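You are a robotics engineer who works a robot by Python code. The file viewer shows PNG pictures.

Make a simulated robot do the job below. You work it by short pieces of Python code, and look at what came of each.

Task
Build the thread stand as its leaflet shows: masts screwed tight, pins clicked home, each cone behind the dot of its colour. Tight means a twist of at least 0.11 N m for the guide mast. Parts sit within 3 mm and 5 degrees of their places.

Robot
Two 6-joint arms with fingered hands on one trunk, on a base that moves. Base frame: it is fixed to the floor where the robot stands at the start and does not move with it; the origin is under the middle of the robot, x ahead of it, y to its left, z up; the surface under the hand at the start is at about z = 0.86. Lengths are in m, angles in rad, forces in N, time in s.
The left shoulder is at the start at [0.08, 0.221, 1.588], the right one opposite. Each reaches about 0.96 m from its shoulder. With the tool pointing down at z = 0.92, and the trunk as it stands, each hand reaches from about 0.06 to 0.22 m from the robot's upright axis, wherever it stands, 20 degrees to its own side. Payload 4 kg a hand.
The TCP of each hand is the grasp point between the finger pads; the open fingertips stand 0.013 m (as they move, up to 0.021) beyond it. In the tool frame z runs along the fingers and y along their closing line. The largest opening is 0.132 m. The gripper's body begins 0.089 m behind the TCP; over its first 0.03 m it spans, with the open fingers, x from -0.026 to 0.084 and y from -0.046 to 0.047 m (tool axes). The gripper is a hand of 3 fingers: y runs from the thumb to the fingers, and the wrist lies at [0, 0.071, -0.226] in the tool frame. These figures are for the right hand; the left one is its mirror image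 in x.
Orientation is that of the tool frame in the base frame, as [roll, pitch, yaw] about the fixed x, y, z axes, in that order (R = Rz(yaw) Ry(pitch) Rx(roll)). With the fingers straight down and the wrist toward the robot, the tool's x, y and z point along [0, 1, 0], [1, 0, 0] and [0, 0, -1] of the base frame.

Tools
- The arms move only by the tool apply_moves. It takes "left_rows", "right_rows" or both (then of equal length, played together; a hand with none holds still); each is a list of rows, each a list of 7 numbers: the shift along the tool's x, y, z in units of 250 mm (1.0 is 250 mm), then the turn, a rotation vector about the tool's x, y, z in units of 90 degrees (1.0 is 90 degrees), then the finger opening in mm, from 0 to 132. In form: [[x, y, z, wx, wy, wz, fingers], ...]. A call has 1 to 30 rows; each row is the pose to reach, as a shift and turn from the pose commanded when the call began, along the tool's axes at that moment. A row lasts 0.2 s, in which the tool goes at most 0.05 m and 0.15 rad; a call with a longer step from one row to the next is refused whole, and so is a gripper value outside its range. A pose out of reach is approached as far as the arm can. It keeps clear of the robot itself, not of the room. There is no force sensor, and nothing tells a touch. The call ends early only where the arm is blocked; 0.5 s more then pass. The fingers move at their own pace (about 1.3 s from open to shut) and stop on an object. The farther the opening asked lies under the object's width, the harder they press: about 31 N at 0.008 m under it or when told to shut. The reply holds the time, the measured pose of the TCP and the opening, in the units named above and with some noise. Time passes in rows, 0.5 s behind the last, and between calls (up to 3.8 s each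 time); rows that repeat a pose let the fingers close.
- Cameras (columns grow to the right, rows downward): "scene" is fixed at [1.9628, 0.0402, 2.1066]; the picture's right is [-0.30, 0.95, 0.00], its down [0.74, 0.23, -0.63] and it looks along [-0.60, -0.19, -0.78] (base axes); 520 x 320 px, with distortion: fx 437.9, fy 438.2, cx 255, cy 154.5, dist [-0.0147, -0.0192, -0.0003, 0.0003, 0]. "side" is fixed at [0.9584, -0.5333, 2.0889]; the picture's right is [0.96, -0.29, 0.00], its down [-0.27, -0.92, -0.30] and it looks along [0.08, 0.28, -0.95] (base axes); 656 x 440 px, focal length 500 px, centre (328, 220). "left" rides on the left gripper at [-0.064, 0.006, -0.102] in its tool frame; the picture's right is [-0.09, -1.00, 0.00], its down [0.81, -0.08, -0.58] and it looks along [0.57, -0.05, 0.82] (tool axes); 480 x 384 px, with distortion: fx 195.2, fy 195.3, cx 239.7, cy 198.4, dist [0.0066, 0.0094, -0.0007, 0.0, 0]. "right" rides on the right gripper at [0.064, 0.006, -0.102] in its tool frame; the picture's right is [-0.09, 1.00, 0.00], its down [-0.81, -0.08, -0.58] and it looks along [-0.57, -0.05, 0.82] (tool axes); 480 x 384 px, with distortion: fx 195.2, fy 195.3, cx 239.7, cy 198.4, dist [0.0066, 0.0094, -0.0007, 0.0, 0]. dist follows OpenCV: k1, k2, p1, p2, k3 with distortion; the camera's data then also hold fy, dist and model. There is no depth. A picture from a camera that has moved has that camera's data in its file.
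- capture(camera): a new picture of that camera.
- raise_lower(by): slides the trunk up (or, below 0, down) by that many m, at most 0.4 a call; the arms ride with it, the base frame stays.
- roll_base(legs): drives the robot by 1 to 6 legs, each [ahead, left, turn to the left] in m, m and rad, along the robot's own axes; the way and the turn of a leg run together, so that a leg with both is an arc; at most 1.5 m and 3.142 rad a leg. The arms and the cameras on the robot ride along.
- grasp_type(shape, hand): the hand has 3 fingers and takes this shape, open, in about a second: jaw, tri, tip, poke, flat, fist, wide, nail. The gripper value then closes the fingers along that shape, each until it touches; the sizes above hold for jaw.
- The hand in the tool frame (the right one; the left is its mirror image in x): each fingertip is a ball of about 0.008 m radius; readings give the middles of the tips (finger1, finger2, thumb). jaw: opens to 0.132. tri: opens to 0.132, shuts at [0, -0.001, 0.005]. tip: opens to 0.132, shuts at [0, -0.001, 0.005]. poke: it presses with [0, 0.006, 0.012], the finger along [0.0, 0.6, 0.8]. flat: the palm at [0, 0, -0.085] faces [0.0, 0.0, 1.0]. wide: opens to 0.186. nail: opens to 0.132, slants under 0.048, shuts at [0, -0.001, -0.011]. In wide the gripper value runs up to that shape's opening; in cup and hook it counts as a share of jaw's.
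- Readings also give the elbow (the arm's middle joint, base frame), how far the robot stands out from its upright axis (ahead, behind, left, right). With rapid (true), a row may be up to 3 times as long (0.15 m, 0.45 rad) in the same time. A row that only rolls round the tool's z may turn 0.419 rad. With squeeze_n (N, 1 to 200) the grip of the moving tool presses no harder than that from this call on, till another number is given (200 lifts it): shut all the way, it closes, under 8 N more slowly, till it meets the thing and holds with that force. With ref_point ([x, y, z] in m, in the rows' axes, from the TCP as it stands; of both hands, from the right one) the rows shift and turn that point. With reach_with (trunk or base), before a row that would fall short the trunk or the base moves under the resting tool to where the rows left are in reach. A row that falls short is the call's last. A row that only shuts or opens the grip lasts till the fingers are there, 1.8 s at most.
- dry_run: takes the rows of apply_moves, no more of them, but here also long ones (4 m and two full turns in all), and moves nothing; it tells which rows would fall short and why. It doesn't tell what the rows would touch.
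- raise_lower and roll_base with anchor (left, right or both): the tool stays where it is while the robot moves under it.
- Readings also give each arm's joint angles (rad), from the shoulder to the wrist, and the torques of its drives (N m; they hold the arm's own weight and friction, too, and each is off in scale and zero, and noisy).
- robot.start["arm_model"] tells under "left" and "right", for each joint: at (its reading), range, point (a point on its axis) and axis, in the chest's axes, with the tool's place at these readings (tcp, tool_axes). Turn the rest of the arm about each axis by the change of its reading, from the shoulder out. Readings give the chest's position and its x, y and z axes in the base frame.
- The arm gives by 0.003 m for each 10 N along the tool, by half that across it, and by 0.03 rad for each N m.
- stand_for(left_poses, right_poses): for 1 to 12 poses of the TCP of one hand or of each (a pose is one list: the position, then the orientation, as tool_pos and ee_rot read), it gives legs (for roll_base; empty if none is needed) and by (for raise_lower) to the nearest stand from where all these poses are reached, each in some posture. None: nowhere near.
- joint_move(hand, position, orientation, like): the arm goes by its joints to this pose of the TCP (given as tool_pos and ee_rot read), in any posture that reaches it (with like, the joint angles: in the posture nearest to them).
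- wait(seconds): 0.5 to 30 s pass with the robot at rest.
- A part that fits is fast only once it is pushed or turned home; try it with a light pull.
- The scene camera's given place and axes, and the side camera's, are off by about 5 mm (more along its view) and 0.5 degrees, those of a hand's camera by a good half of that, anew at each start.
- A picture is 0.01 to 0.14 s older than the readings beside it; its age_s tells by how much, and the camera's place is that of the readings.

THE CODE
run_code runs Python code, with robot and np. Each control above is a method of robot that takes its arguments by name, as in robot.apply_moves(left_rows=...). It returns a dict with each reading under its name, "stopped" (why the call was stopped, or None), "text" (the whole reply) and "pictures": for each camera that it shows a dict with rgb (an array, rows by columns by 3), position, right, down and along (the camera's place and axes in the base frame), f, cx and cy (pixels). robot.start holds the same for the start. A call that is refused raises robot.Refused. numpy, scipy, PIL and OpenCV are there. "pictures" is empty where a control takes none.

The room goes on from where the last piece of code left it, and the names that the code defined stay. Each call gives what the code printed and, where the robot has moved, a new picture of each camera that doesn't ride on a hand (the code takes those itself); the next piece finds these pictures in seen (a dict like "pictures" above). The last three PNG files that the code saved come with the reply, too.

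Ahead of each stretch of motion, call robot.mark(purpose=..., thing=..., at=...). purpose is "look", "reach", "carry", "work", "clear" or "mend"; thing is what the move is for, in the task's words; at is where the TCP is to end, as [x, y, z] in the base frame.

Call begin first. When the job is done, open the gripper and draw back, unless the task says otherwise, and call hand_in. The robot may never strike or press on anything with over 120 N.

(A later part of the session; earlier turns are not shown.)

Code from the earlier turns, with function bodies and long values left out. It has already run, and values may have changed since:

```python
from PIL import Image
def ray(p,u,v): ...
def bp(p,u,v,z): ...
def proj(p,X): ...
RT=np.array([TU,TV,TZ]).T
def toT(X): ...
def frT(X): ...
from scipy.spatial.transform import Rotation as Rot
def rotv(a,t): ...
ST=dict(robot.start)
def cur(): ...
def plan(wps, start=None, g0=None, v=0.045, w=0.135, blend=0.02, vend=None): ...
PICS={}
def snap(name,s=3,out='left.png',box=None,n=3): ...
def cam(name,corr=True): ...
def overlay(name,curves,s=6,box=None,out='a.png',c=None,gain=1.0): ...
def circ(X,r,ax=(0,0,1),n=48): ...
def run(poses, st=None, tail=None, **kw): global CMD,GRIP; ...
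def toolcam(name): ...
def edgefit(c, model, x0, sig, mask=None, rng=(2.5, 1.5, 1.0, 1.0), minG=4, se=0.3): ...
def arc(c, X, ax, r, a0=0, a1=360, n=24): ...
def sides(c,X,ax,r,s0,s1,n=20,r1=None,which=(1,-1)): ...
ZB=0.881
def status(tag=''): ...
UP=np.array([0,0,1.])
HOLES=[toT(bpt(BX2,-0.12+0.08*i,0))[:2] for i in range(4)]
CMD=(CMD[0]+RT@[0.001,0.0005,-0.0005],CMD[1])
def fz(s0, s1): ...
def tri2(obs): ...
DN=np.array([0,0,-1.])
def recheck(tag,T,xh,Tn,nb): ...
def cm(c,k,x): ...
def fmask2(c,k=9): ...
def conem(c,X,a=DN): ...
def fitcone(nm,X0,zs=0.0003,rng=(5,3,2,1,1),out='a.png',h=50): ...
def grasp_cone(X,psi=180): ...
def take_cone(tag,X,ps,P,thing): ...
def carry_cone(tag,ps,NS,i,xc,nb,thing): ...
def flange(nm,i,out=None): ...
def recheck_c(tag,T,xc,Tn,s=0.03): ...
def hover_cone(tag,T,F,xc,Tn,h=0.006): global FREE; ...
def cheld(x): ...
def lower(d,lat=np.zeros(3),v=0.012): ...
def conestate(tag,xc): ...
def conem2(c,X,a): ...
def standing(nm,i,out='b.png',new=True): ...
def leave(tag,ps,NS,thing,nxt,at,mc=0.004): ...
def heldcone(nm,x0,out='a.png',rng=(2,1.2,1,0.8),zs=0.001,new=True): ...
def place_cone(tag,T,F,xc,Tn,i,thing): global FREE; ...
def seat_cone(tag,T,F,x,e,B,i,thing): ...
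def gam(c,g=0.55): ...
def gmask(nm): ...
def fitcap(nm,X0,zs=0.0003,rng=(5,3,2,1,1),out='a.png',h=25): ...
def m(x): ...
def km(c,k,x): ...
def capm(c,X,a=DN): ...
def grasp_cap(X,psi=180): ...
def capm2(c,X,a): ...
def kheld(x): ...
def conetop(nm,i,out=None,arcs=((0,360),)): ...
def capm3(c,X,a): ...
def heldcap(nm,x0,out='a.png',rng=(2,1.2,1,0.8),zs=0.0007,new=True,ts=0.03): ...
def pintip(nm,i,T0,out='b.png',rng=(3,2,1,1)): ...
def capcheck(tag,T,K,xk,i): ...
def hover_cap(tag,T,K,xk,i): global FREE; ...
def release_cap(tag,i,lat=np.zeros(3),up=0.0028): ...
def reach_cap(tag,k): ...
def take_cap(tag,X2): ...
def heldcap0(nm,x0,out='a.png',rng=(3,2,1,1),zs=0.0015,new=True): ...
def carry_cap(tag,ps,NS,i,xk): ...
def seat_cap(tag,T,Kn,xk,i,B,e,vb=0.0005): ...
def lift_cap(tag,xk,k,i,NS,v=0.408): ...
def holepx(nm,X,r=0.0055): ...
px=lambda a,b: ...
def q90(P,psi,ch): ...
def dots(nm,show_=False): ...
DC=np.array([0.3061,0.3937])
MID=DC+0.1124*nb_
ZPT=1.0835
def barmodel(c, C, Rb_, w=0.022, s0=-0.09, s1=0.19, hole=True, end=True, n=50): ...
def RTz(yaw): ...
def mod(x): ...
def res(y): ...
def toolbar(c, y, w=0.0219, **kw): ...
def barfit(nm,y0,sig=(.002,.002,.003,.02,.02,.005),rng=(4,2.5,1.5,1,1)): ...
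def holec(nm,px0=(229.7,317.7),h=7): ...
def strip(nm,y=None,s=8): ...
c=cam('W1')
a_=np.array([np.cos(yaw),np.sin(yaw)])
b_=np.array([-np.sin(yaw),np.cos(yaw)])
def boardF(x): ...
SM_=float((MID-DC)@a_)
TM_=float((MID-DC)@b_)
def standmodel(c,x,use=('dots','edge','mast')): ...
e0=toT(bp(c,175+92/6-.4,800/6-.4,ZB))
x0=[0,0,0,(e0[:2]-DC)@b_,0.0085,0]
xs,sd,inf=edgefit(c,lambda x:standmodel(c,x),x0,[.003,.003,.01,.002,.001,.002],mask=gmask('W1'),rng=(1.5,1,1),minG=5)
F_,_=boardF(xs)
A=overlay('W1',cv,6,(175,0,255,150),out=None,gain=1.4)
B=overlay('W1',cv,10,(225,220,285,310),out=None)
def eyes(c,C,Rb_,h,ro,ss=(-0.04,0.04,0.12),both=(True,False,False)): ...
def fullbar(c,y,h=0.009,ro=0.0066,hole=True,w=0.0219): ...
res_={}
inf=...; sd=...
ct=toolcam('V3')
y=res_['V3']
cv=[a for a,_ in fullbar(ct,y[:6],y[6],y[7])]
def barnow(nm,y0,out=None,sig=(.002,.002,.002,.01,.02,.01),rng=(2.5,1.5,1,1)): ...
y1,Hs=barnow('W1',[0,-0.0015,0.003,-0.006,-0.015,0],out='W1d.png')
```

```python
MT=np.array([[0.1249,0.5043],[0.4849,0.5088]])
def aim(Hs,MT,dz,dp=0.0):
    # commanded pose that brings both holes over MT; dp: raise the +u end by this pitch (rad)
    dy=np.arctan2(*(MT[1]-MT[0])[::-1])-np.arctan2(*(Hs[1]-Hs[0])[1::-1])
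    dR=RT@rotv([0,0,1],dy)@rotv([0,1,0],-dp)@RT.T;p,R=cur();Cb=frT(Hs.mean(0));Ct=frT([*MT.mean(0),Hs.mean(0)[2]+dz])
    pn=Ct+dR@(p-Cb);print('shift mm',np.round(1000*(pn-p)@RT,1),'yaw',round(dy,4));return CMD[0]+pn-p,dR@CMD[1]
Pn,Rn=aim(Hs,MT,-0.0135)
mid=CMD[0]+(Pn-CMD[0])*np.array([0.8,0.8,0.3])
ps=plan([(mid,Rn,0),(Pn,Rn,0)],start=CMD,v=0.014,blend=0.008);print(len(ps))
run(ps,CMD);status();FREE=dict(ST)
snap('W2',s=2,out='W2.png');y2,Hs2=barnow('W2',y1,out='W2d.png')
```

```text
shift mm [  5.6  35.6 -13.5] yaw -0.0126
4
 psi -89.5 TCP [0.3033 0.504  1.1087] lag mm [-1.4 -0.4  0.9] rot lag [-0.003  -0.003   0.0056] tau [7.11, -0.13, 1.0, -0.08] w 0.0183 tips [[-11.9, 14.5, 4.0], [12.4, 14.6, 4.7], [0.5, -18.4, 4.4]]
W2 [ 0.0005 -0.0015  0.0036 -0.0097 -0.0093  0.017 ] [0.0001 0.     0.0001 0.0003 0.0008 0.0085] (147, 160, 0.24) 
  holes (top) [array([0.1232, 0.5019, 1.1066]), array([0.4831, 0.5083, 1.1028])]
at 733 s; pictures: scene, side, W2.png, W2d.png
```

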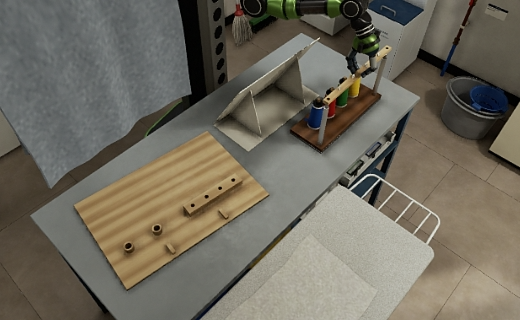

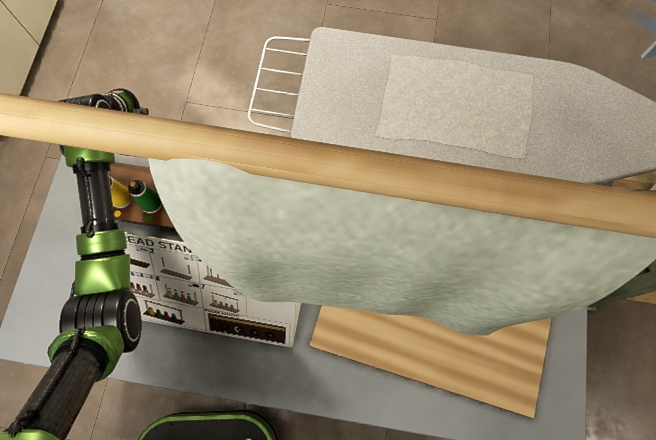

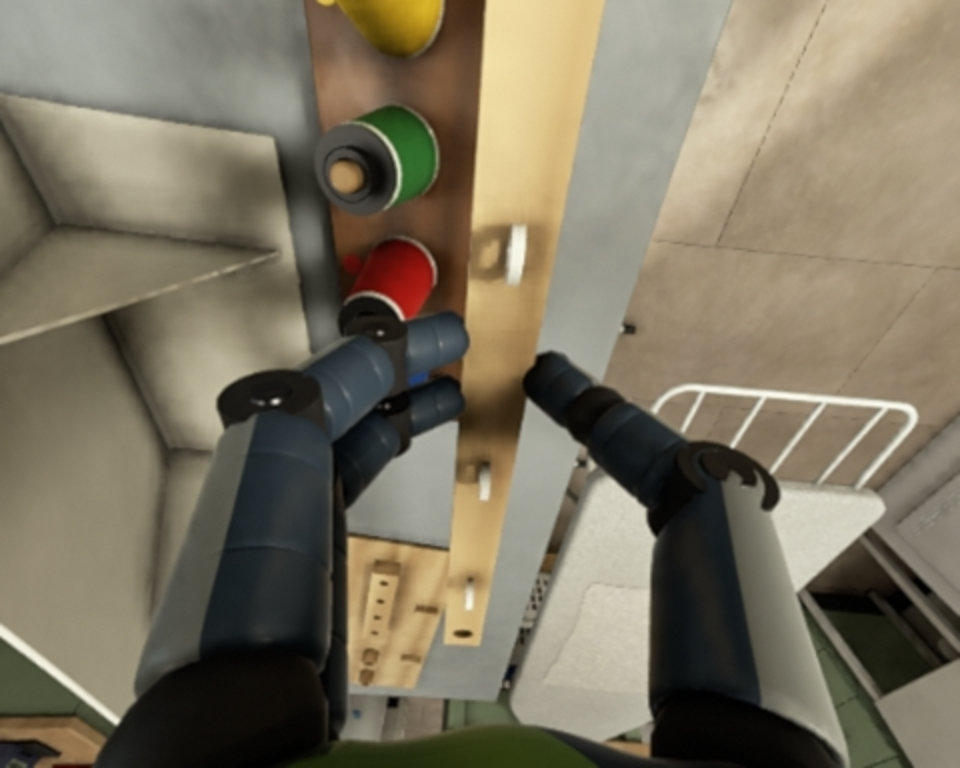

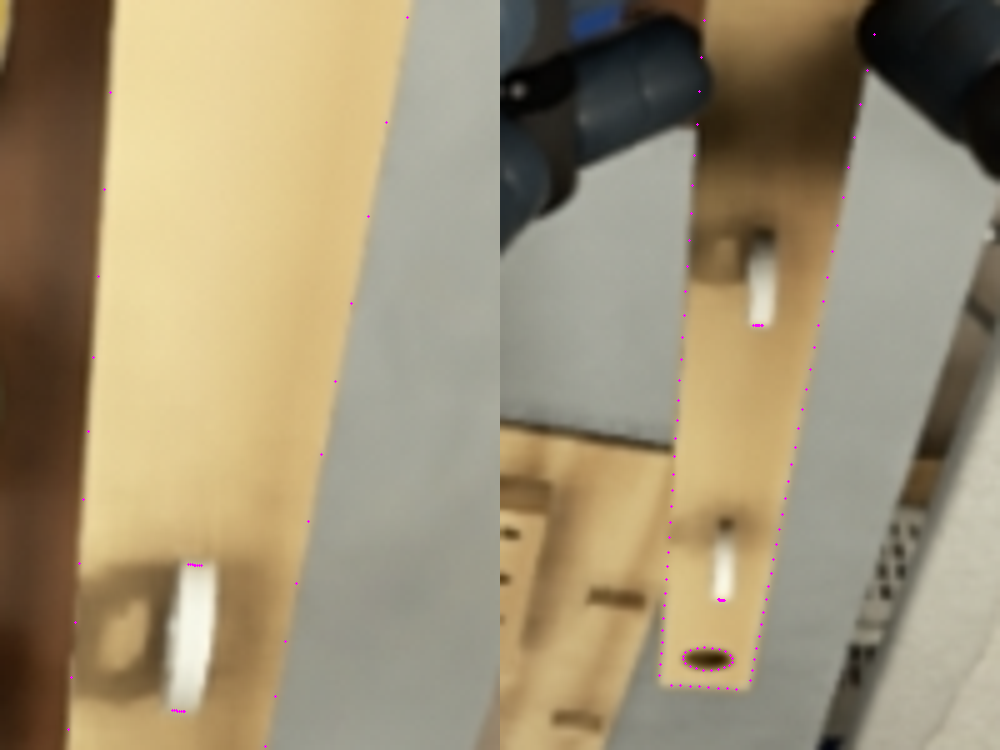

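```python
def marks(nm,out=None,zp=None):
    c=cam(nm);o={};cv=[]
    zp=zp or ZTP
    x,sd,inf=edgefit(c,lambda x:[arc(c,frT([x[0],x[1],zp]),DN,x[2],0,360,32)],[*PT0,0.0072],[.003,.003,.001],rng=(3,2,1,1));o['pin']=(np.round(x,4),inf);cv.append(circ(frT([x[0],x[1],zp]),x[2]))
    x_,sd,inf=edgefit(c,lambda x:standmodel(c,np.r_[xs[0],x,xs[3:]],('edge',)),xs[1:3],[.003,.01],mask=lambda uv:gmask(nm)(uv)&(np.linalg.norm(uv-proj(c,frT([*PT0,0.99])),axis=1)>26),rng=(1.5,1,1),minG=5);o['edge']=(np.round(x_,4),inf)
    cv+=[a for a,_ in standmodel(c,np.r_[xs[0],x_,xs[3:]],('edge',))]
    def tm(x):
        s=np.linspace(0.16,0.42,60);return [(np.array([frT([k,x[0]+x[1]*(k-0.3),0.86]) for k in s]),np.tile(RT[:,0],(60,1)))]
    x,sd,inf=edgefit(c,tm,[TE0,0],[.005,.02],mask=gmask(nm),rng=(3,2,1,1));o['table']=(np.round(x,4),inf);cv+=[a for a,_ in tm(x)]
    print(nm,o)
    if out: overlay(nm,cv,4,(140,0,400,220),out=out)
    return o
X_,r_=tri2([('W1',175+236/6-.4,576/6-.4),('W2',345/2-.25,176/2-.25)]);print(X_,r_)
ZTP=float(X_[2]);PT0=X_[:2];TE0=toT(bp(cam('W1'),735/2,120/2,0.86))[1];print(TE0,HOLES[1])
o1=marks('W1',out='m1.png');o2=marks('W2',out='m2.png')
```

```text
[0.2636 0.4368 1.0193] [array([-0.  ,  0.01]), array([-0.  , -0.01])]
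0.6449025521307523 [0.2661 0.435 ]
W1 {'pin': (array([0.2637, 0.4367, 0.006 ]), (32, 32, 0.3)), 'edge': (array([0.0012, 0.0007]), (36, 40, 0.32)), 'table': (array([0.6415, 0.0019]), (55, 60, 0.29))}
W2 {'pin': (array([0.2642, 0.4362, 0.0058]), (32, 32, 0.27)), 'edge': (array([0.0001, 0.0002]), (17, 40, 0.34)), 'table': (array([0.6411, 0.001 ]), (56, 60, 0.21))}
at 733 s; pictures: m1.png, m2.png
```

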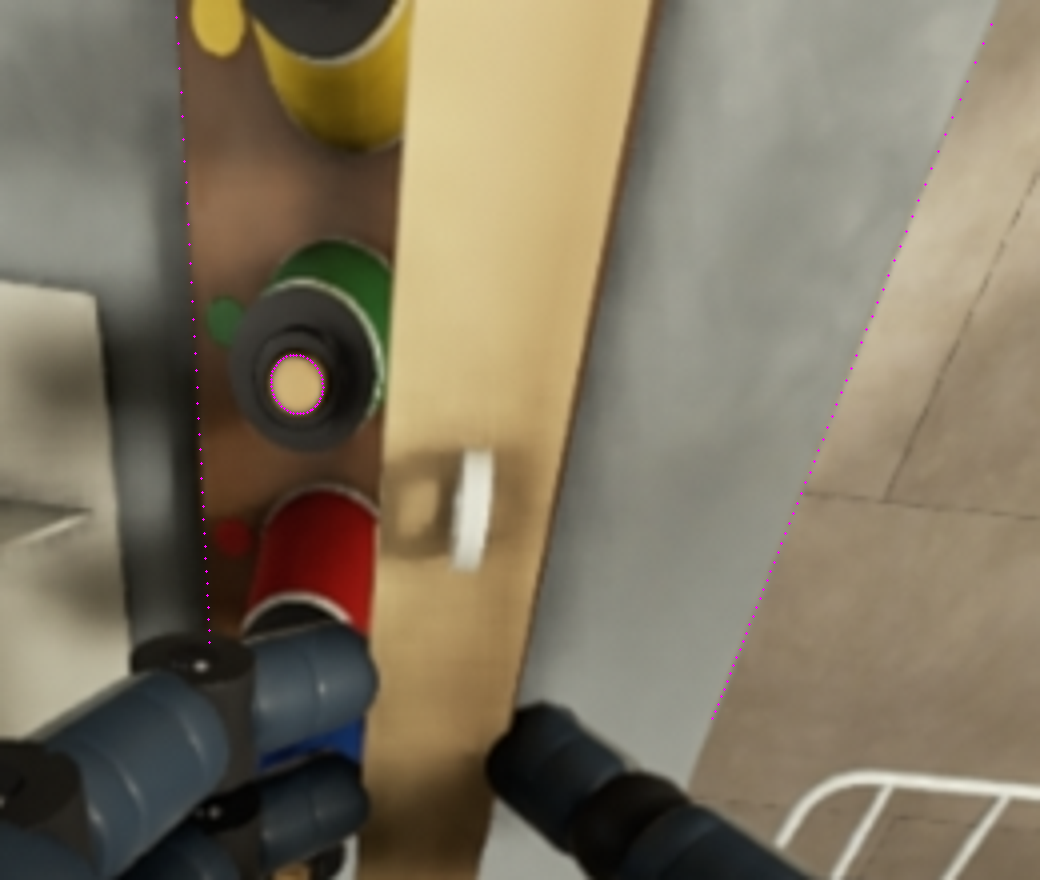

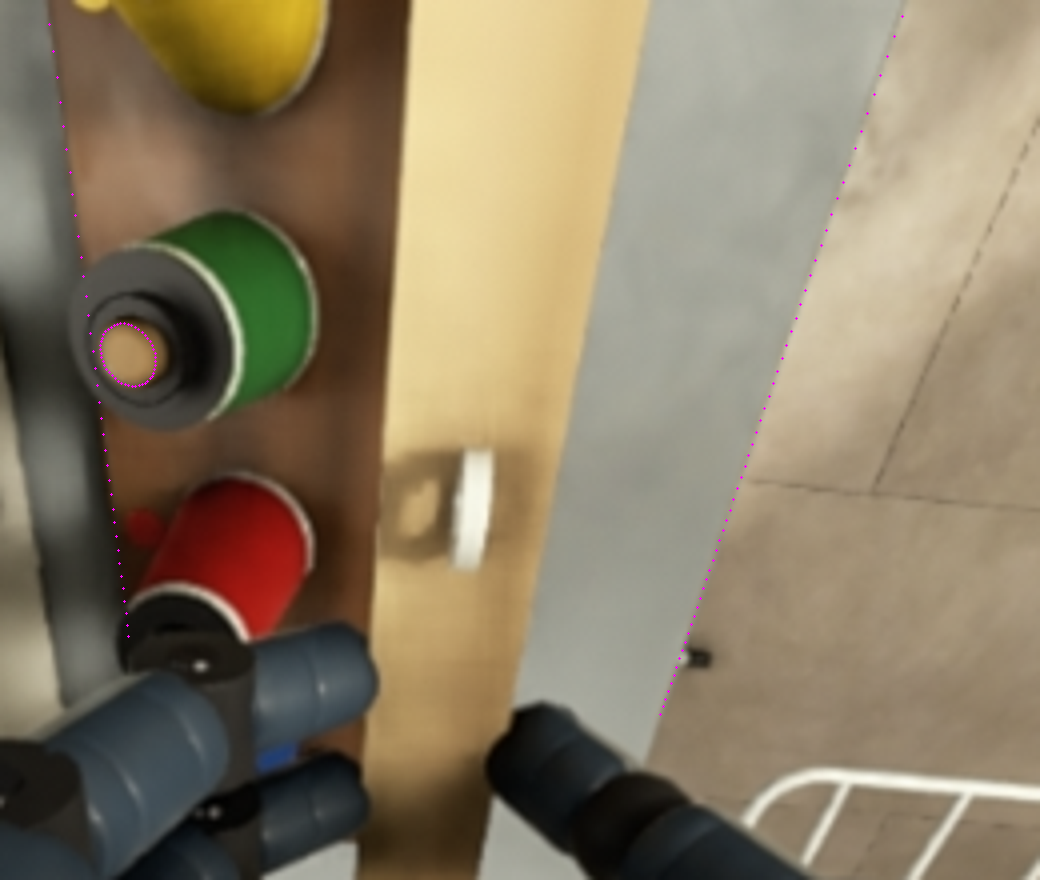

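```python
ims=[]
for nm in [k for k in PICS if k[0] in 'RSTUV' and k[1:].isdigit()]:
    c_=cam(nm);t=toT(c_['t'])
    if not(0.1<t[0]<0.5 and t[2]>1.0 and PICS[nm]['st']['clock']>600): continue
    d=dots(nm)
    if not d: continue
    off=np.mean([toT(D_)[:2]-(DC+a_*(-0.12+0.08*i)) for i,D_ in d.items()],0)
    o=[]
    for i in range(4):
        X=frT([*(DC+off+a_*(-0.12+0.08*i)+b_*0.0424),ZTP]);uv=proj(c_,X)
        if not(15<uv[0]<465 and 15<uv[1]<370) or not gmask(nm)(uv[None])[0]: continue
        x,sd,inf=edgefit(c_,lambda x:[arc(c_,[x[0],x[1],ZTP],DN,0.0059,0,360,32)],X[:2],[.003,.003],mask=gmask(nm),rng=(4,3,2,1,1))
        if inf[0]>=28 and inf[2]<0.35: o.append((i+1,np.round(1000*(toT([*x,ZTP])-toT(X))[:2],1).tolist(),round(toT(X)[0]-toT(c_['position'])[0],2)))
    print(nm,np.round(t,3),list(d),np.round(off*1000,1),o)
```

```text
T0 [0.363 0.41  1.059] [3] [-0.5 -0.3] [(3, [0.1, 1.4], np.float64(-0.01)), (4, [-2.0, 1.8], np.float64(0.07))]
T7 [0.273 0.409 1.065] [0] [-0.9 -0.1] [(3, [-1.3, 1.1], np.float64(0.08))]
U0 [0.274 0.415 1.061] [0] [-0.2 -0.3] [(3, [-1.9, 0.8], np.float64(0.08))]
U7 [0.177 0.398 1.065] [1] [-0.7 -0.6] [(2, [-3.2, 0.7], np.float64(0.1))]
V0 [0.155 0.411 1.06 ] [1] [ 0.4 -0.6] [(1, [-0.0, 0.4], np.float64(0.04)), (2, [-4.0, 0.9], np.float64(0.12))]
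at 733 s; pictures: none, as the robot has not moved
```

```python
ZTP=1.015;PT0=np.array([0.2645,0.4355])
MT=np.array([[0.1246,0.5036],[0.4846,0.5081]])
Pn,Rn=aim(Hs2,MT,-0.006)
run([(CMD[0]+(Pn-CMD[0])*np.array([0.9,0.9,0.5]),Rn,0),(Pn,Rn,0)],CMD);status();print('fz',fz(FREE,ST))
snap('W3',out=None);y3,Hs3=barnow('W3',y2);print('err mm',np.round(1000*(Hs3[:,:2]-MT),1))
o2=marks('W2');o3=marks('W3')
def scenecrop(out='sc.png',s=8,box=(305,35,405,125)):
    ims=[robot.capture(camera='scene')['pictures']['scene']['rgb'].astype(float) for _ in range(6)]
    im=Image.fromarray(np.mean(ims,0).round().astype(np.uint8)).crop(box);im.resize((im.width*s,im.height*s),Image.BICUBIC).save(out)
scenecrop()
```

```text
shift mm [ 1.4  0.7 -6. ] yaw -0.0054
 psi -90.1 TCP [0.3046 0.5053 1.1008] lag mm [-1.5  0.1 -1. ] rot lag [-0.004  -0.002   0.0001] tau [6.99, -0.06, 0.9, -0.06] w 0.0183 tips [[-11.9, 14.5, 4.0], [12.4, 14.6, 4.7], [0.5, -18.4, 4.4]]
fz -0.282771846673426
W3 [ 0.0004 -0.0015  0.0037 -0.0098 -0.0091  0.021 ] [0.0001 0.     0.0001 0.0003 0.0008 0.0086] (146, 160, 0.27) 
  holes (top) [array([0.1243, 0.5049, 1.0996]), array([0.4843, 0.5081, 1.0951])]
err mm [[-0.3  1.3]
 [-0.3  0. ]]
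W2 {'pin': (array([0.2648, 0.4349, 0.0059]), (32, 32, 0.27)), 'edge': (array([0.0001, 0.0002]), (17, 40, 0.34)), 'table': (array([0.6411, 0.001 ]), (56, 60, 0.21))}
W3 {'pin': (array([0.2639, 0.4353, 0.006 ]), (30, 32, 0.19)), 'edge': (array([ 0.0006, -0.0028]), (23, 40, 0.29)), 'table': (array([0.6417, 0.0003]), (54, 60, 0.23))}
at 734 s; pictures: scene, side, sc.png
```

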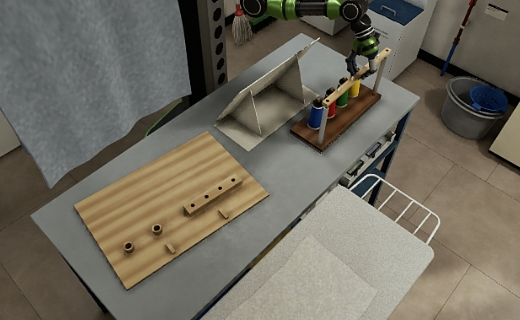

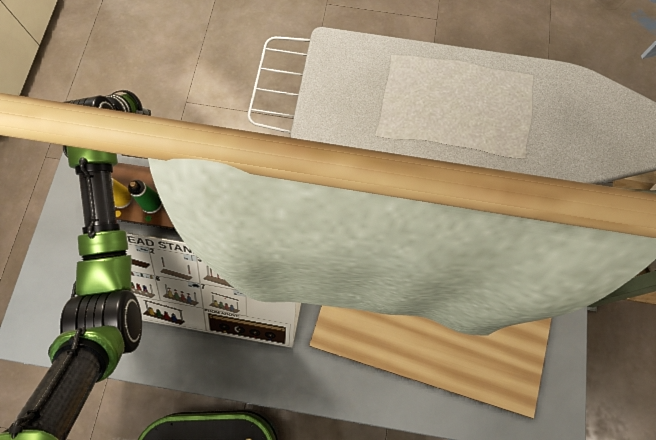

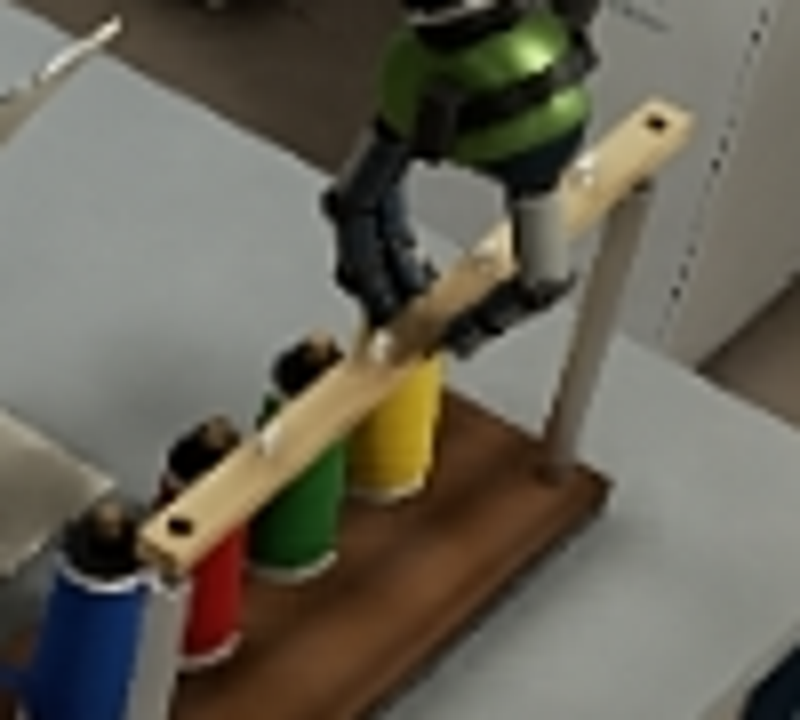

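```python
FREE=dict(ST)
run([(CMD[0]-dz*UP,CMD[1],0) for dz in (0.003,0.0065,0.0095,0.012)],CMD);status();print('fz',fz(FREE,ST))
snap('W4',out=None);y4,Hs4=barnow('W4',y3,out='W4d.png');print('err mm',np.round(1000*(Hs4[:,:2]-MT),1))
o4=marks('W4');scenecrop('sc4.png')
```

```text
psi -90.0 TCP [0.3035 0.5053 1.0897] lag mm [-2.6  0.1 -0.1] rot lag [-0.006  -0.002   0.0021] tau [7.34, -0.25, 1.13, -0.14] w 0.0185 tips [[-11.9, 14.5, 4.0], [12.4, 14.6, 4.7], [0.5, -18.4, 4.4]]
fz 0.12131927383205508
W4 [ 0.0004 -0.0016  0.0033 -0.0127 -0.0038  0.0215] [0.0001 0.     0.0001 0.0003 0.0008 0.0086] (144, 160, 0.27) 
  holes (top) [array([0.1239, 0.5042, 1.087 ]), array([0.4839, 0.5089, 1.0848])]
err mm [[-0.7  0.6]
 [-0.7  0.8]]
W4 {'pin': (array([0.2642, 0.4346, 0.006 ]), (32, 32, 0.18)), 'edge': (array([-0.0002,  0.0004]), (23, 40, 0.33)), 'table': (array([0.6405, 0.0015]), (57, 60, 0.17))}
at 736 s; pictures: scene, side, W4d.png, sc4.png
```

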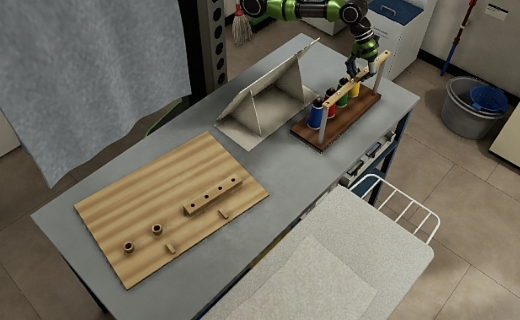

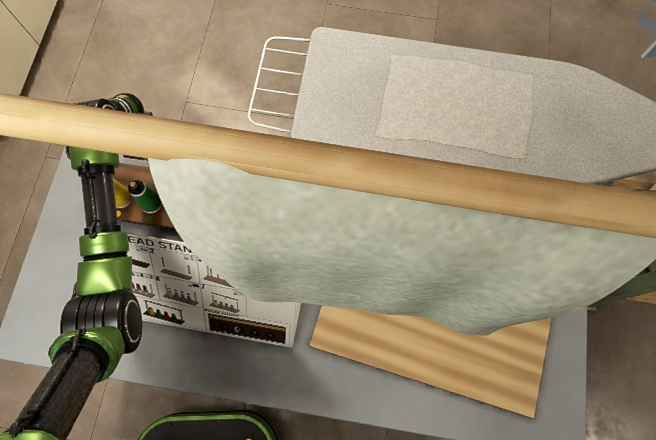

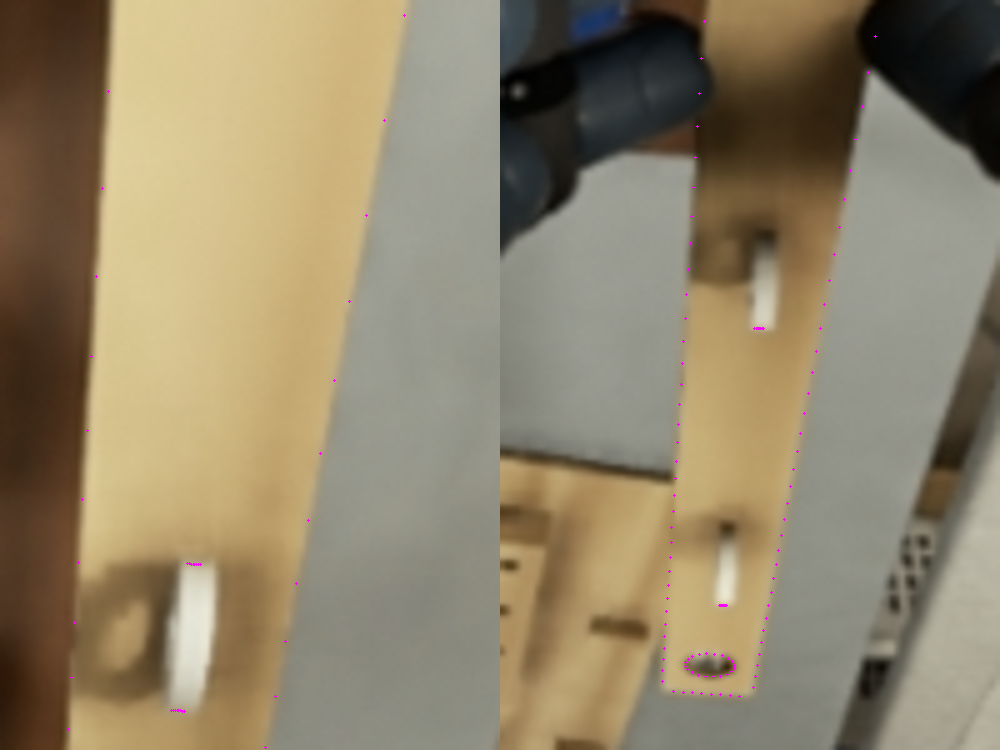

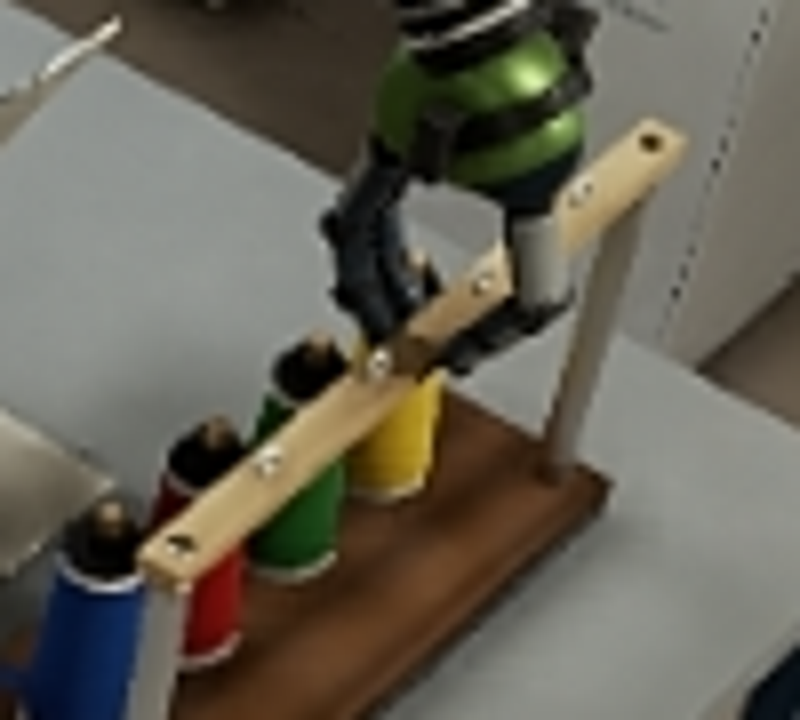

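```python
FREE=dict(ST)
side_=RT@np.array([0.0004,-0.0006,0])
run([(CMD[0]+side_*min(1,k+0.5)-dz*UP,CMD[1],0) for k,dz in enumerate((0.0035,0.007,0.010,0.012))],CMD);status();print('fz',fz(FREE,ST))
snap('W5',out=None);y5_,Hs5=barnow('W5',y4,out='W5d.png');print('err mm',np.round(1000*(Hs5[:,:2]-MT),1))
o5=marks('W5');scenecrop('sc5.png')
```

```text
psi -90.0 TCP [0.3038 0.5058 1.0822] lag mm [-2.7  1.3  4.4] rot lag [-0.002  -0.002   0.0021] tau [5.54, -0.07, 0.87, -0.12] w 0.0183 tips [[-11.9, 14.5, 4.0], [12.5, 14.0, 4.1], [0.5, -18.4, 4.4]]
fz 3.0798049750460863
W5 [ 0.0004 -0.0017  0.003  -0.0117  0.0083  0.0202] [0.0001 0.     0.0001 0.0003 0.0008 0.0086] (142, 160, 0.28) 
  holes (top) [array([0.1249, 0.5045, 1.0774]), array([0.4849, 0.5088, 1.0794])]
err mm [[0.3 0.9]
 [0.3 0.7]]
W5 {'pin': (array([0.2645, 0.4351, 0.006 ]), (32, 32, 0.16)), 'edge': (array([ 0.    , -0.0039]), (20, 40, 0.4)), 'table': (array([0.6418, 0.0009]), (54, 60, 0.17))}
at 737 s; pictures: scene, side, W5d.png, sc5.png
```

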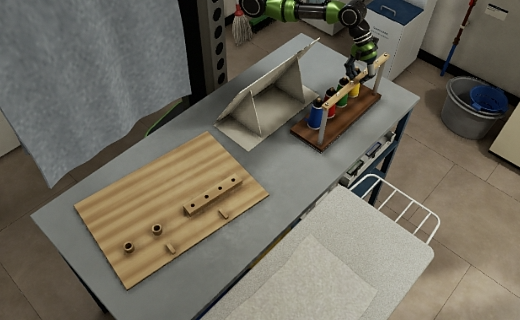

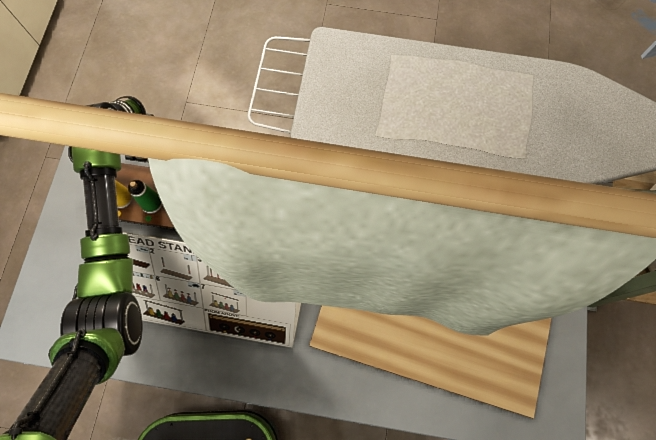

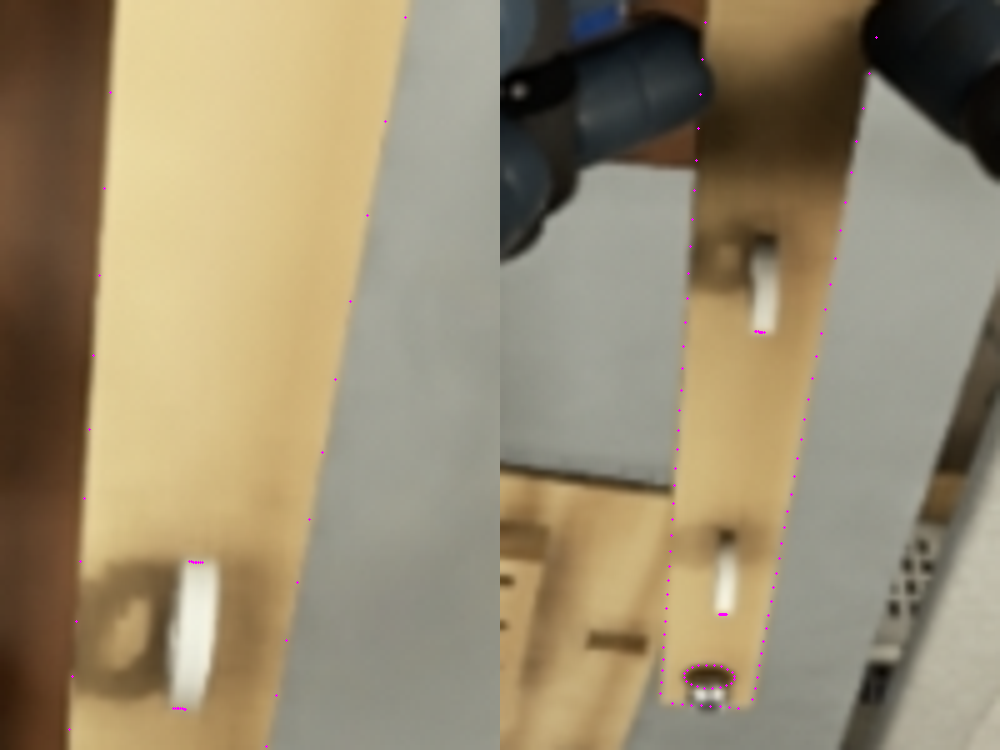

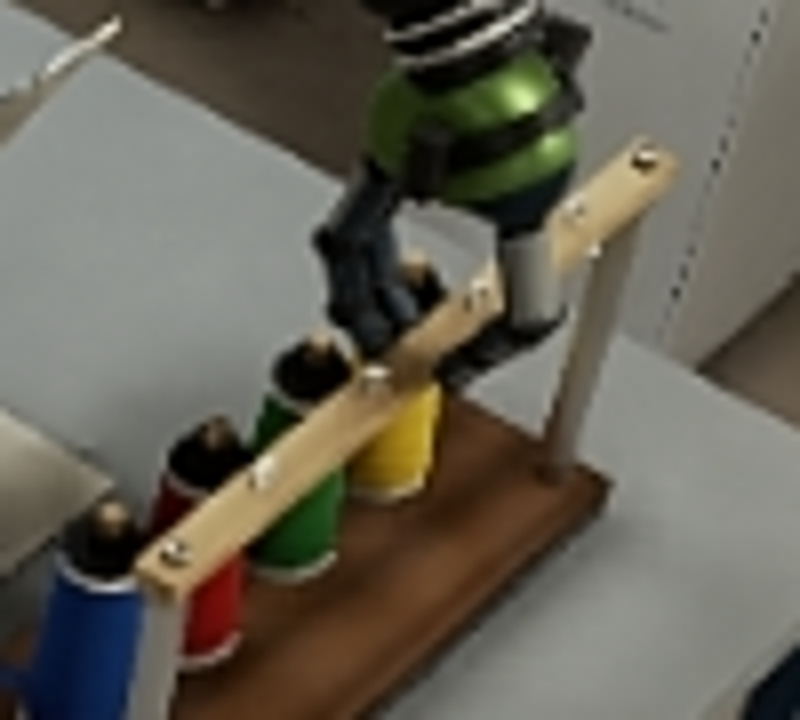

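```python
import glob,os
print(sorted(glob.glob('*.png'),key=os.path.getmtime)[:60])
print([k for k in PICS][:40])
c5=cam('W5');c1=cam('W1')
A=overlay('W5',[],24,(216,308,248,336),out=None);B=overlay('W1',[],24,(241,272,273,300),out=None)
Image.fromarray(np.hstack([A,B])).save('peg.png')
scenecrop('sc6.png',s=24,box=(365,45,400,80))
```

```text
['scene.png', 'tray.png', 'leaf.png', 'right.png', 'left.png', 'b.png', 'c.png', 'a.png', 'V1.png', 'V2.png', 'barfit.png', 'V3.png', 'V4.png', 'V5.png', 'V6.png', 'W0.png', 'cmp.png', 'W1.png', 'cmp2.png', 'W1b.png', 'W1c.png', 'eye.png', 'W1d.png', 'W2.png', 'W2d.png', 'm1.png', 'm2.png', 'sc.png', 'W4d.png', 'sc4.png', 'W5d.png', 'sc5.png']
['A2', 'A3', 'A4', 'A5', 'A1', 'A6', 'A7', 'B1', 'B2', 'B3', 'B4', 'B5', 'B6', 'B7', 'B8', 'B9', 'B10', 'B11', 'B12', 'B13', 'B14', 'B15', 'B16', 'B17', 'C1', 'C2', 'C3', 'C4', 'C5', 'C6', 'C7', 'C8', 'C9', 'C10', 'C11', 'C12', 'D1', 'D2', 'D3', 'D4']
at 737 s; pictures: peg.png, sc6.png
```

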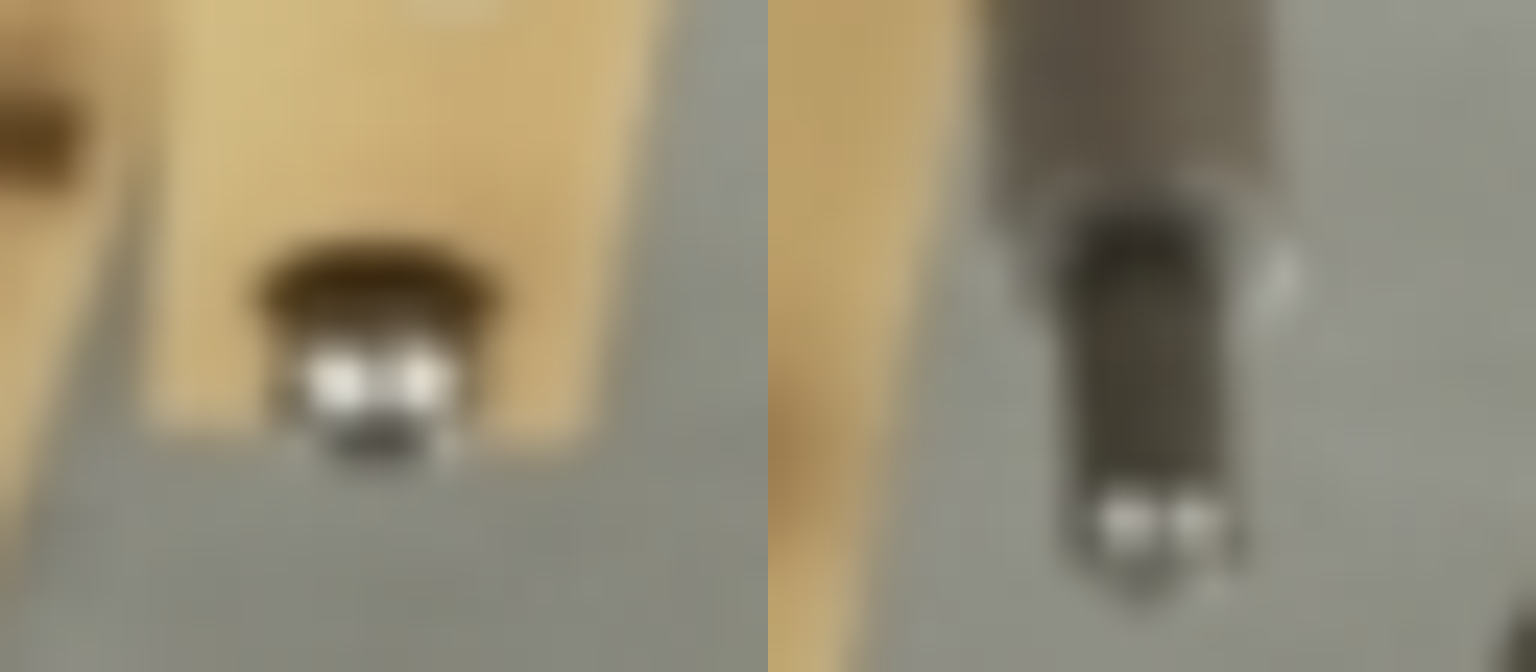

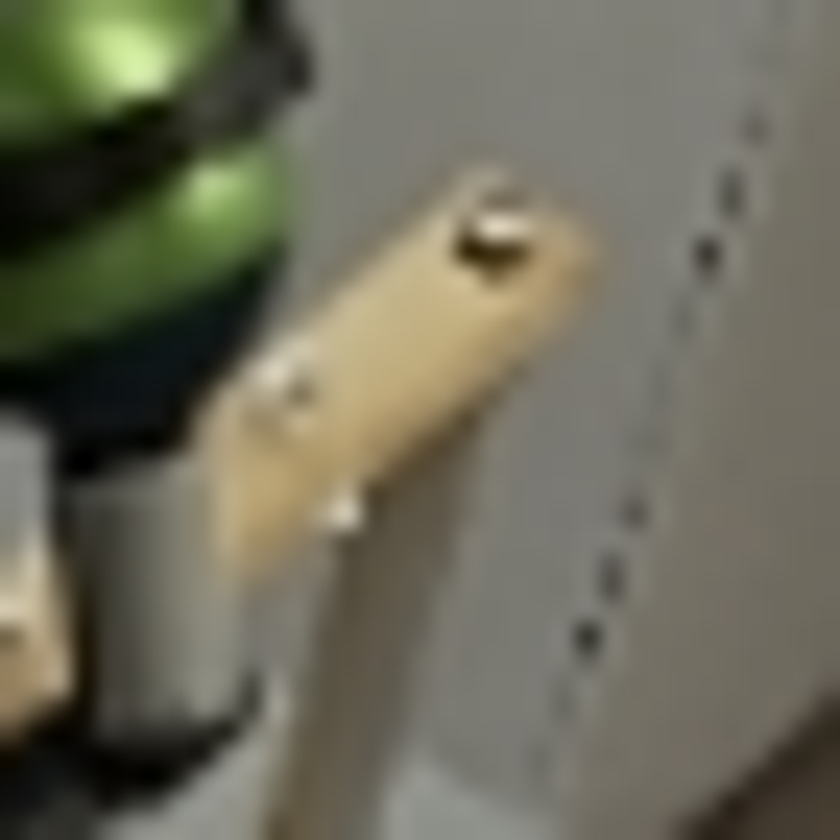

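```python
def zon(c,px,py,u=0.4847):
    r=ray(c,px,py)@RT;o=toT(c['position']);return o[2]+r[2]*(u-o[0])/r[0]
f=lambda v:v/24-.48
print('W5 hole',zon(c5,216+f(378),308+f(297)),'glint',zon(c5,216+f(378),308+f(380)),'top',zon(c5,216+f(378),308+f(440)))
print('W1 shoulder',zon(c1,241+f(1140-768),272+f(275)),'glint',zon(c1,241+f(1155-768),272+f(520)),'top',zon(c1,241+f(1145-768),272+f(572)))
# bar thickness from the side view V1 (bar on the tray)
cV=cam('V1')
cv=[np.array([frT([1.0627+0.195,0.2227+t,z]) for t in np.linspace(-.011,.011,5)]) for z in(0.879,0.867)]+[np.array([frT([1.0627+s,0.2272-0.0212*s+0.011,z]) for s in np.linspace(-.195,.195,40)]) for z in(0.879,0.867)]
A=overlay('V1',cv,12,(5,180,105,215),out=None);B=overlay('V1',[],12,(5,180,105,215),out=None);C_=overlay('V1',cv,12,(175,200,275,235),out=None);D_=overlay('V1',[],12,(175,200,275,235),out=None)
Image.fromarray(np.vstack([A,B,C_,D_])).save('thick.png')
Image.open('leaf.png').save('leaf2.png')
```

```text
W5 hole 1.0794918562396763 glint 1.083085649017482 top 1.0856237220593985
W1 shoulder 1.066222127277384 glint 1.08085317759621 top 1.0838457012382419
at 737 s; pictures: thick.png, leaf2.png
```

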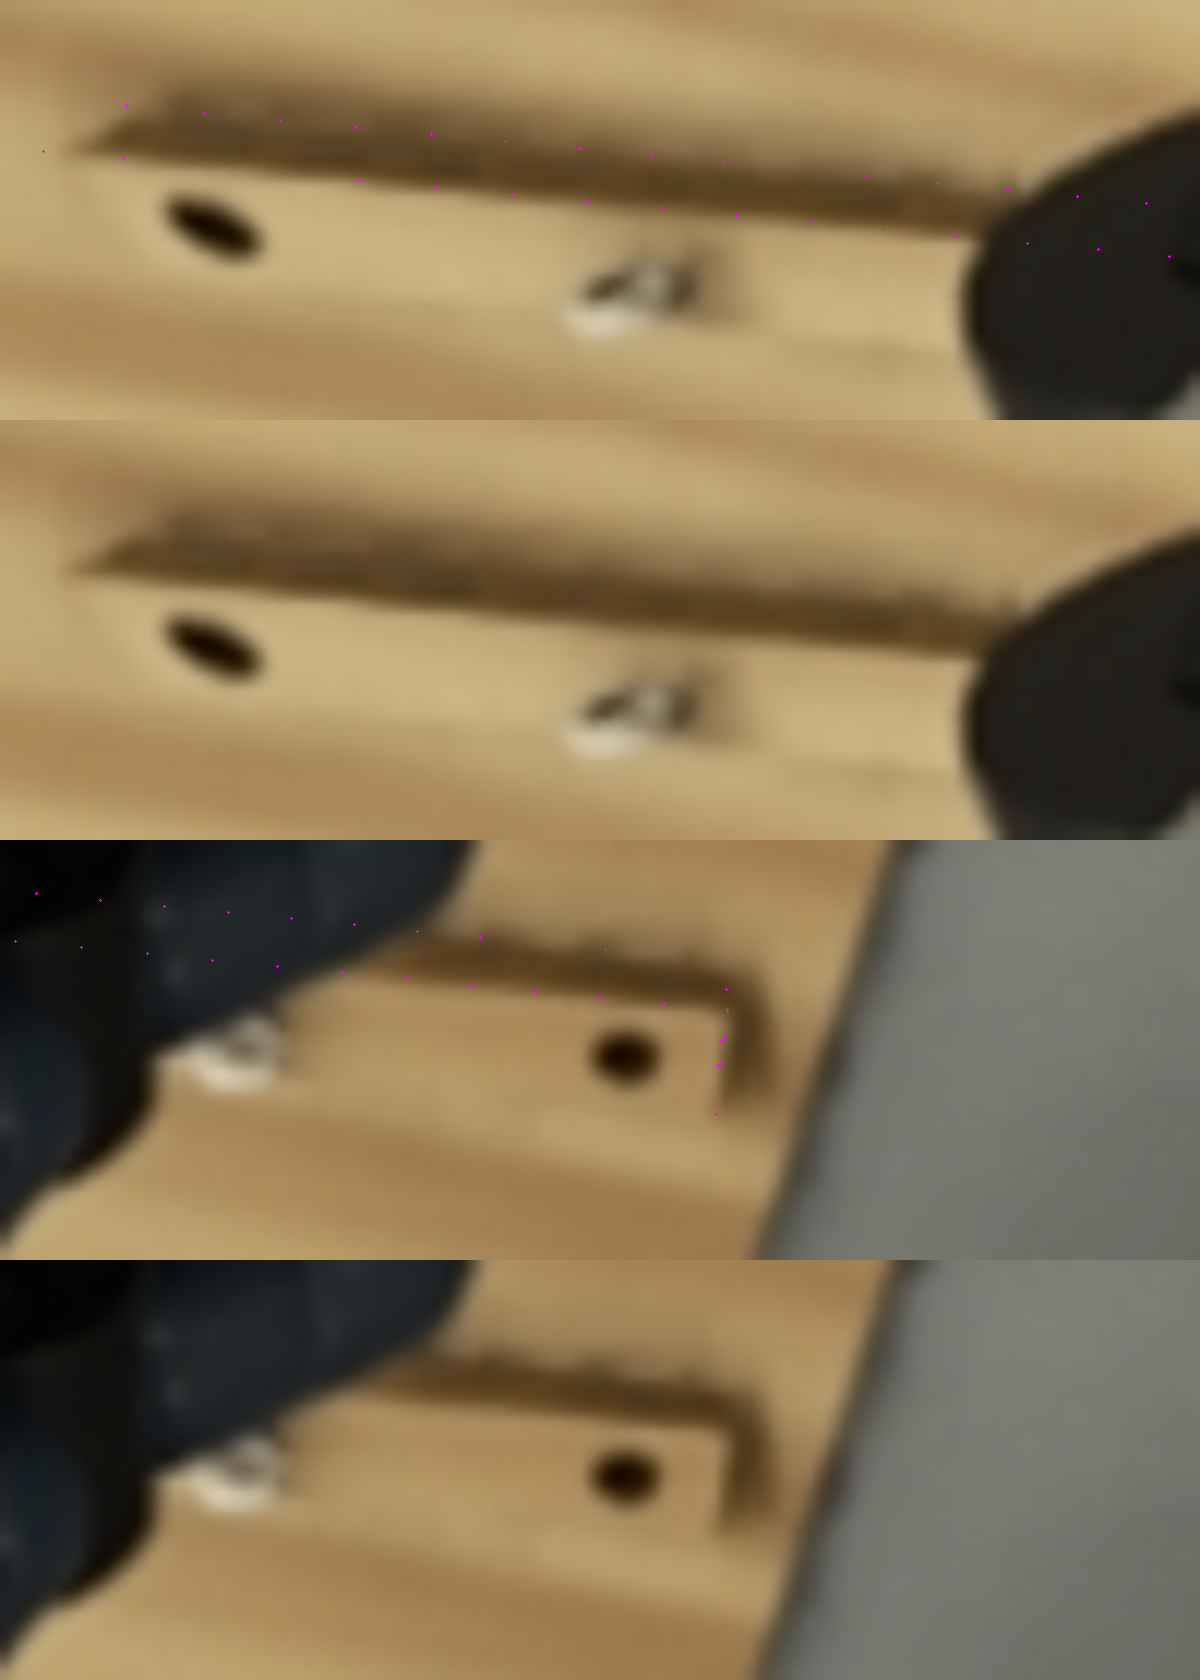

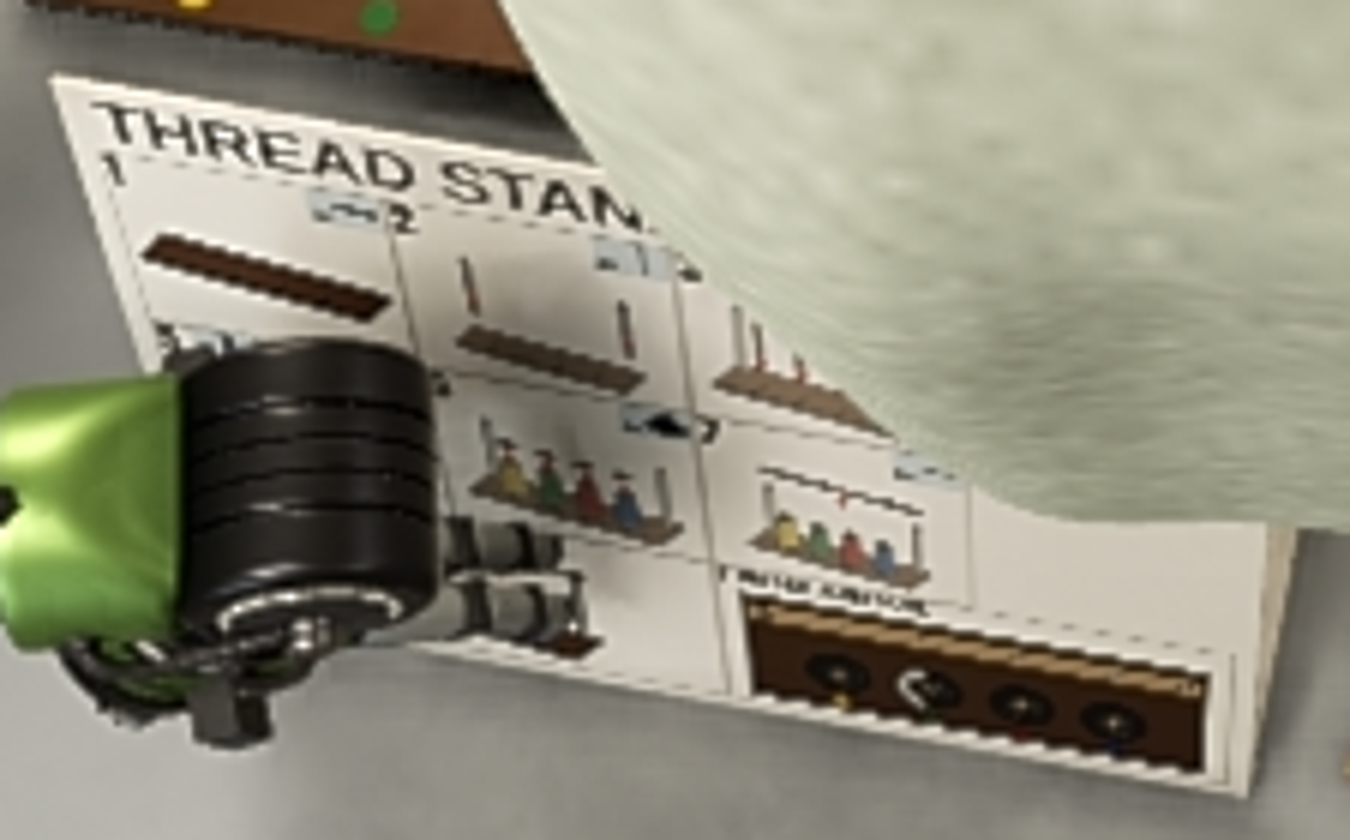

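```python
cand=[]
for nm in PICS:
    try: c_=cam(nm)
    except Exception: continue
    st=PICS[nm]['st']
    if st['clock']>716: continue
    o=toT(c_['position'])
    if o[1]<0.27: continue
    for s in np.linspace(-0.17,0.17,18):
        X=frT([1.0627+s,0.2272-0.0212*s+0.011,0.879]);
        if (X-c_['position'])@c_['along']<0.03: continue
        uv=proj(c_,X);uv2=proj(c_,X-0.01*UP)
        if 20<uv[0]<460 and 20<uv[1]<360 and gmask(nm)(np.array([uv,uv2])).all() and (uv[1]<150 or abs(uv[0]-240)>190 or abs(uv[0]-240)<25):
            cand.append((abs(uv2[1]-uv[1]),nm,round(s,2),uv.round()))
cand.sort(key=lambda a:-a[0]);seen_=set();sel=[]
for a in cand:
    if a[1] not in seen_: seen_.add(a[1]);sel.append(a)
print(sel[:8])
ims=[]
for d,nm,s,uv in sel[:6]:
    x0,y0=int(np.clip(uv[0]-30,0,420)),int(np.clip(uv[1]-24,0,344))
    ims.append(overlay(nm,[],9,(x0,y0,x0+60,y0+40),out=None,gain=1.3))
Image.fromarray(np.vstack([np.hstack(ims[:3]),np.hstack(ims[3:6])])).save('thick2.png')
```

```text
[(np.float64(9.364235172832764), 'U3', np.float64(-0.05), array([ 36., 304.])), (np.float64(9.363659744090569), 'U4', np.float64(-0.05), array([ 36., 304.])), (np.float64(9.14126212523854), 'T3', np.float64(0.09), array([257., 240.])), (np.float64(8.989045856919859), 'T4', np.float64(0.09), array([257., 238.])), (np.float64(8.409978397946759), 'U5', np.float64(-0.07), array([ 27., 290.])), (np.float64(8.346883516881178), 'J3', np.float64(0.07), array([447., 327.])), (np.float64(8.342728403965054), 'J2', np.float64(0.07), array([447., 327.])), (np.float64(8.187087428359291), 'U2', np.float64(-0.07), array([ 33., 287.]))]
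at 737 s; pictures: thick2.png
```

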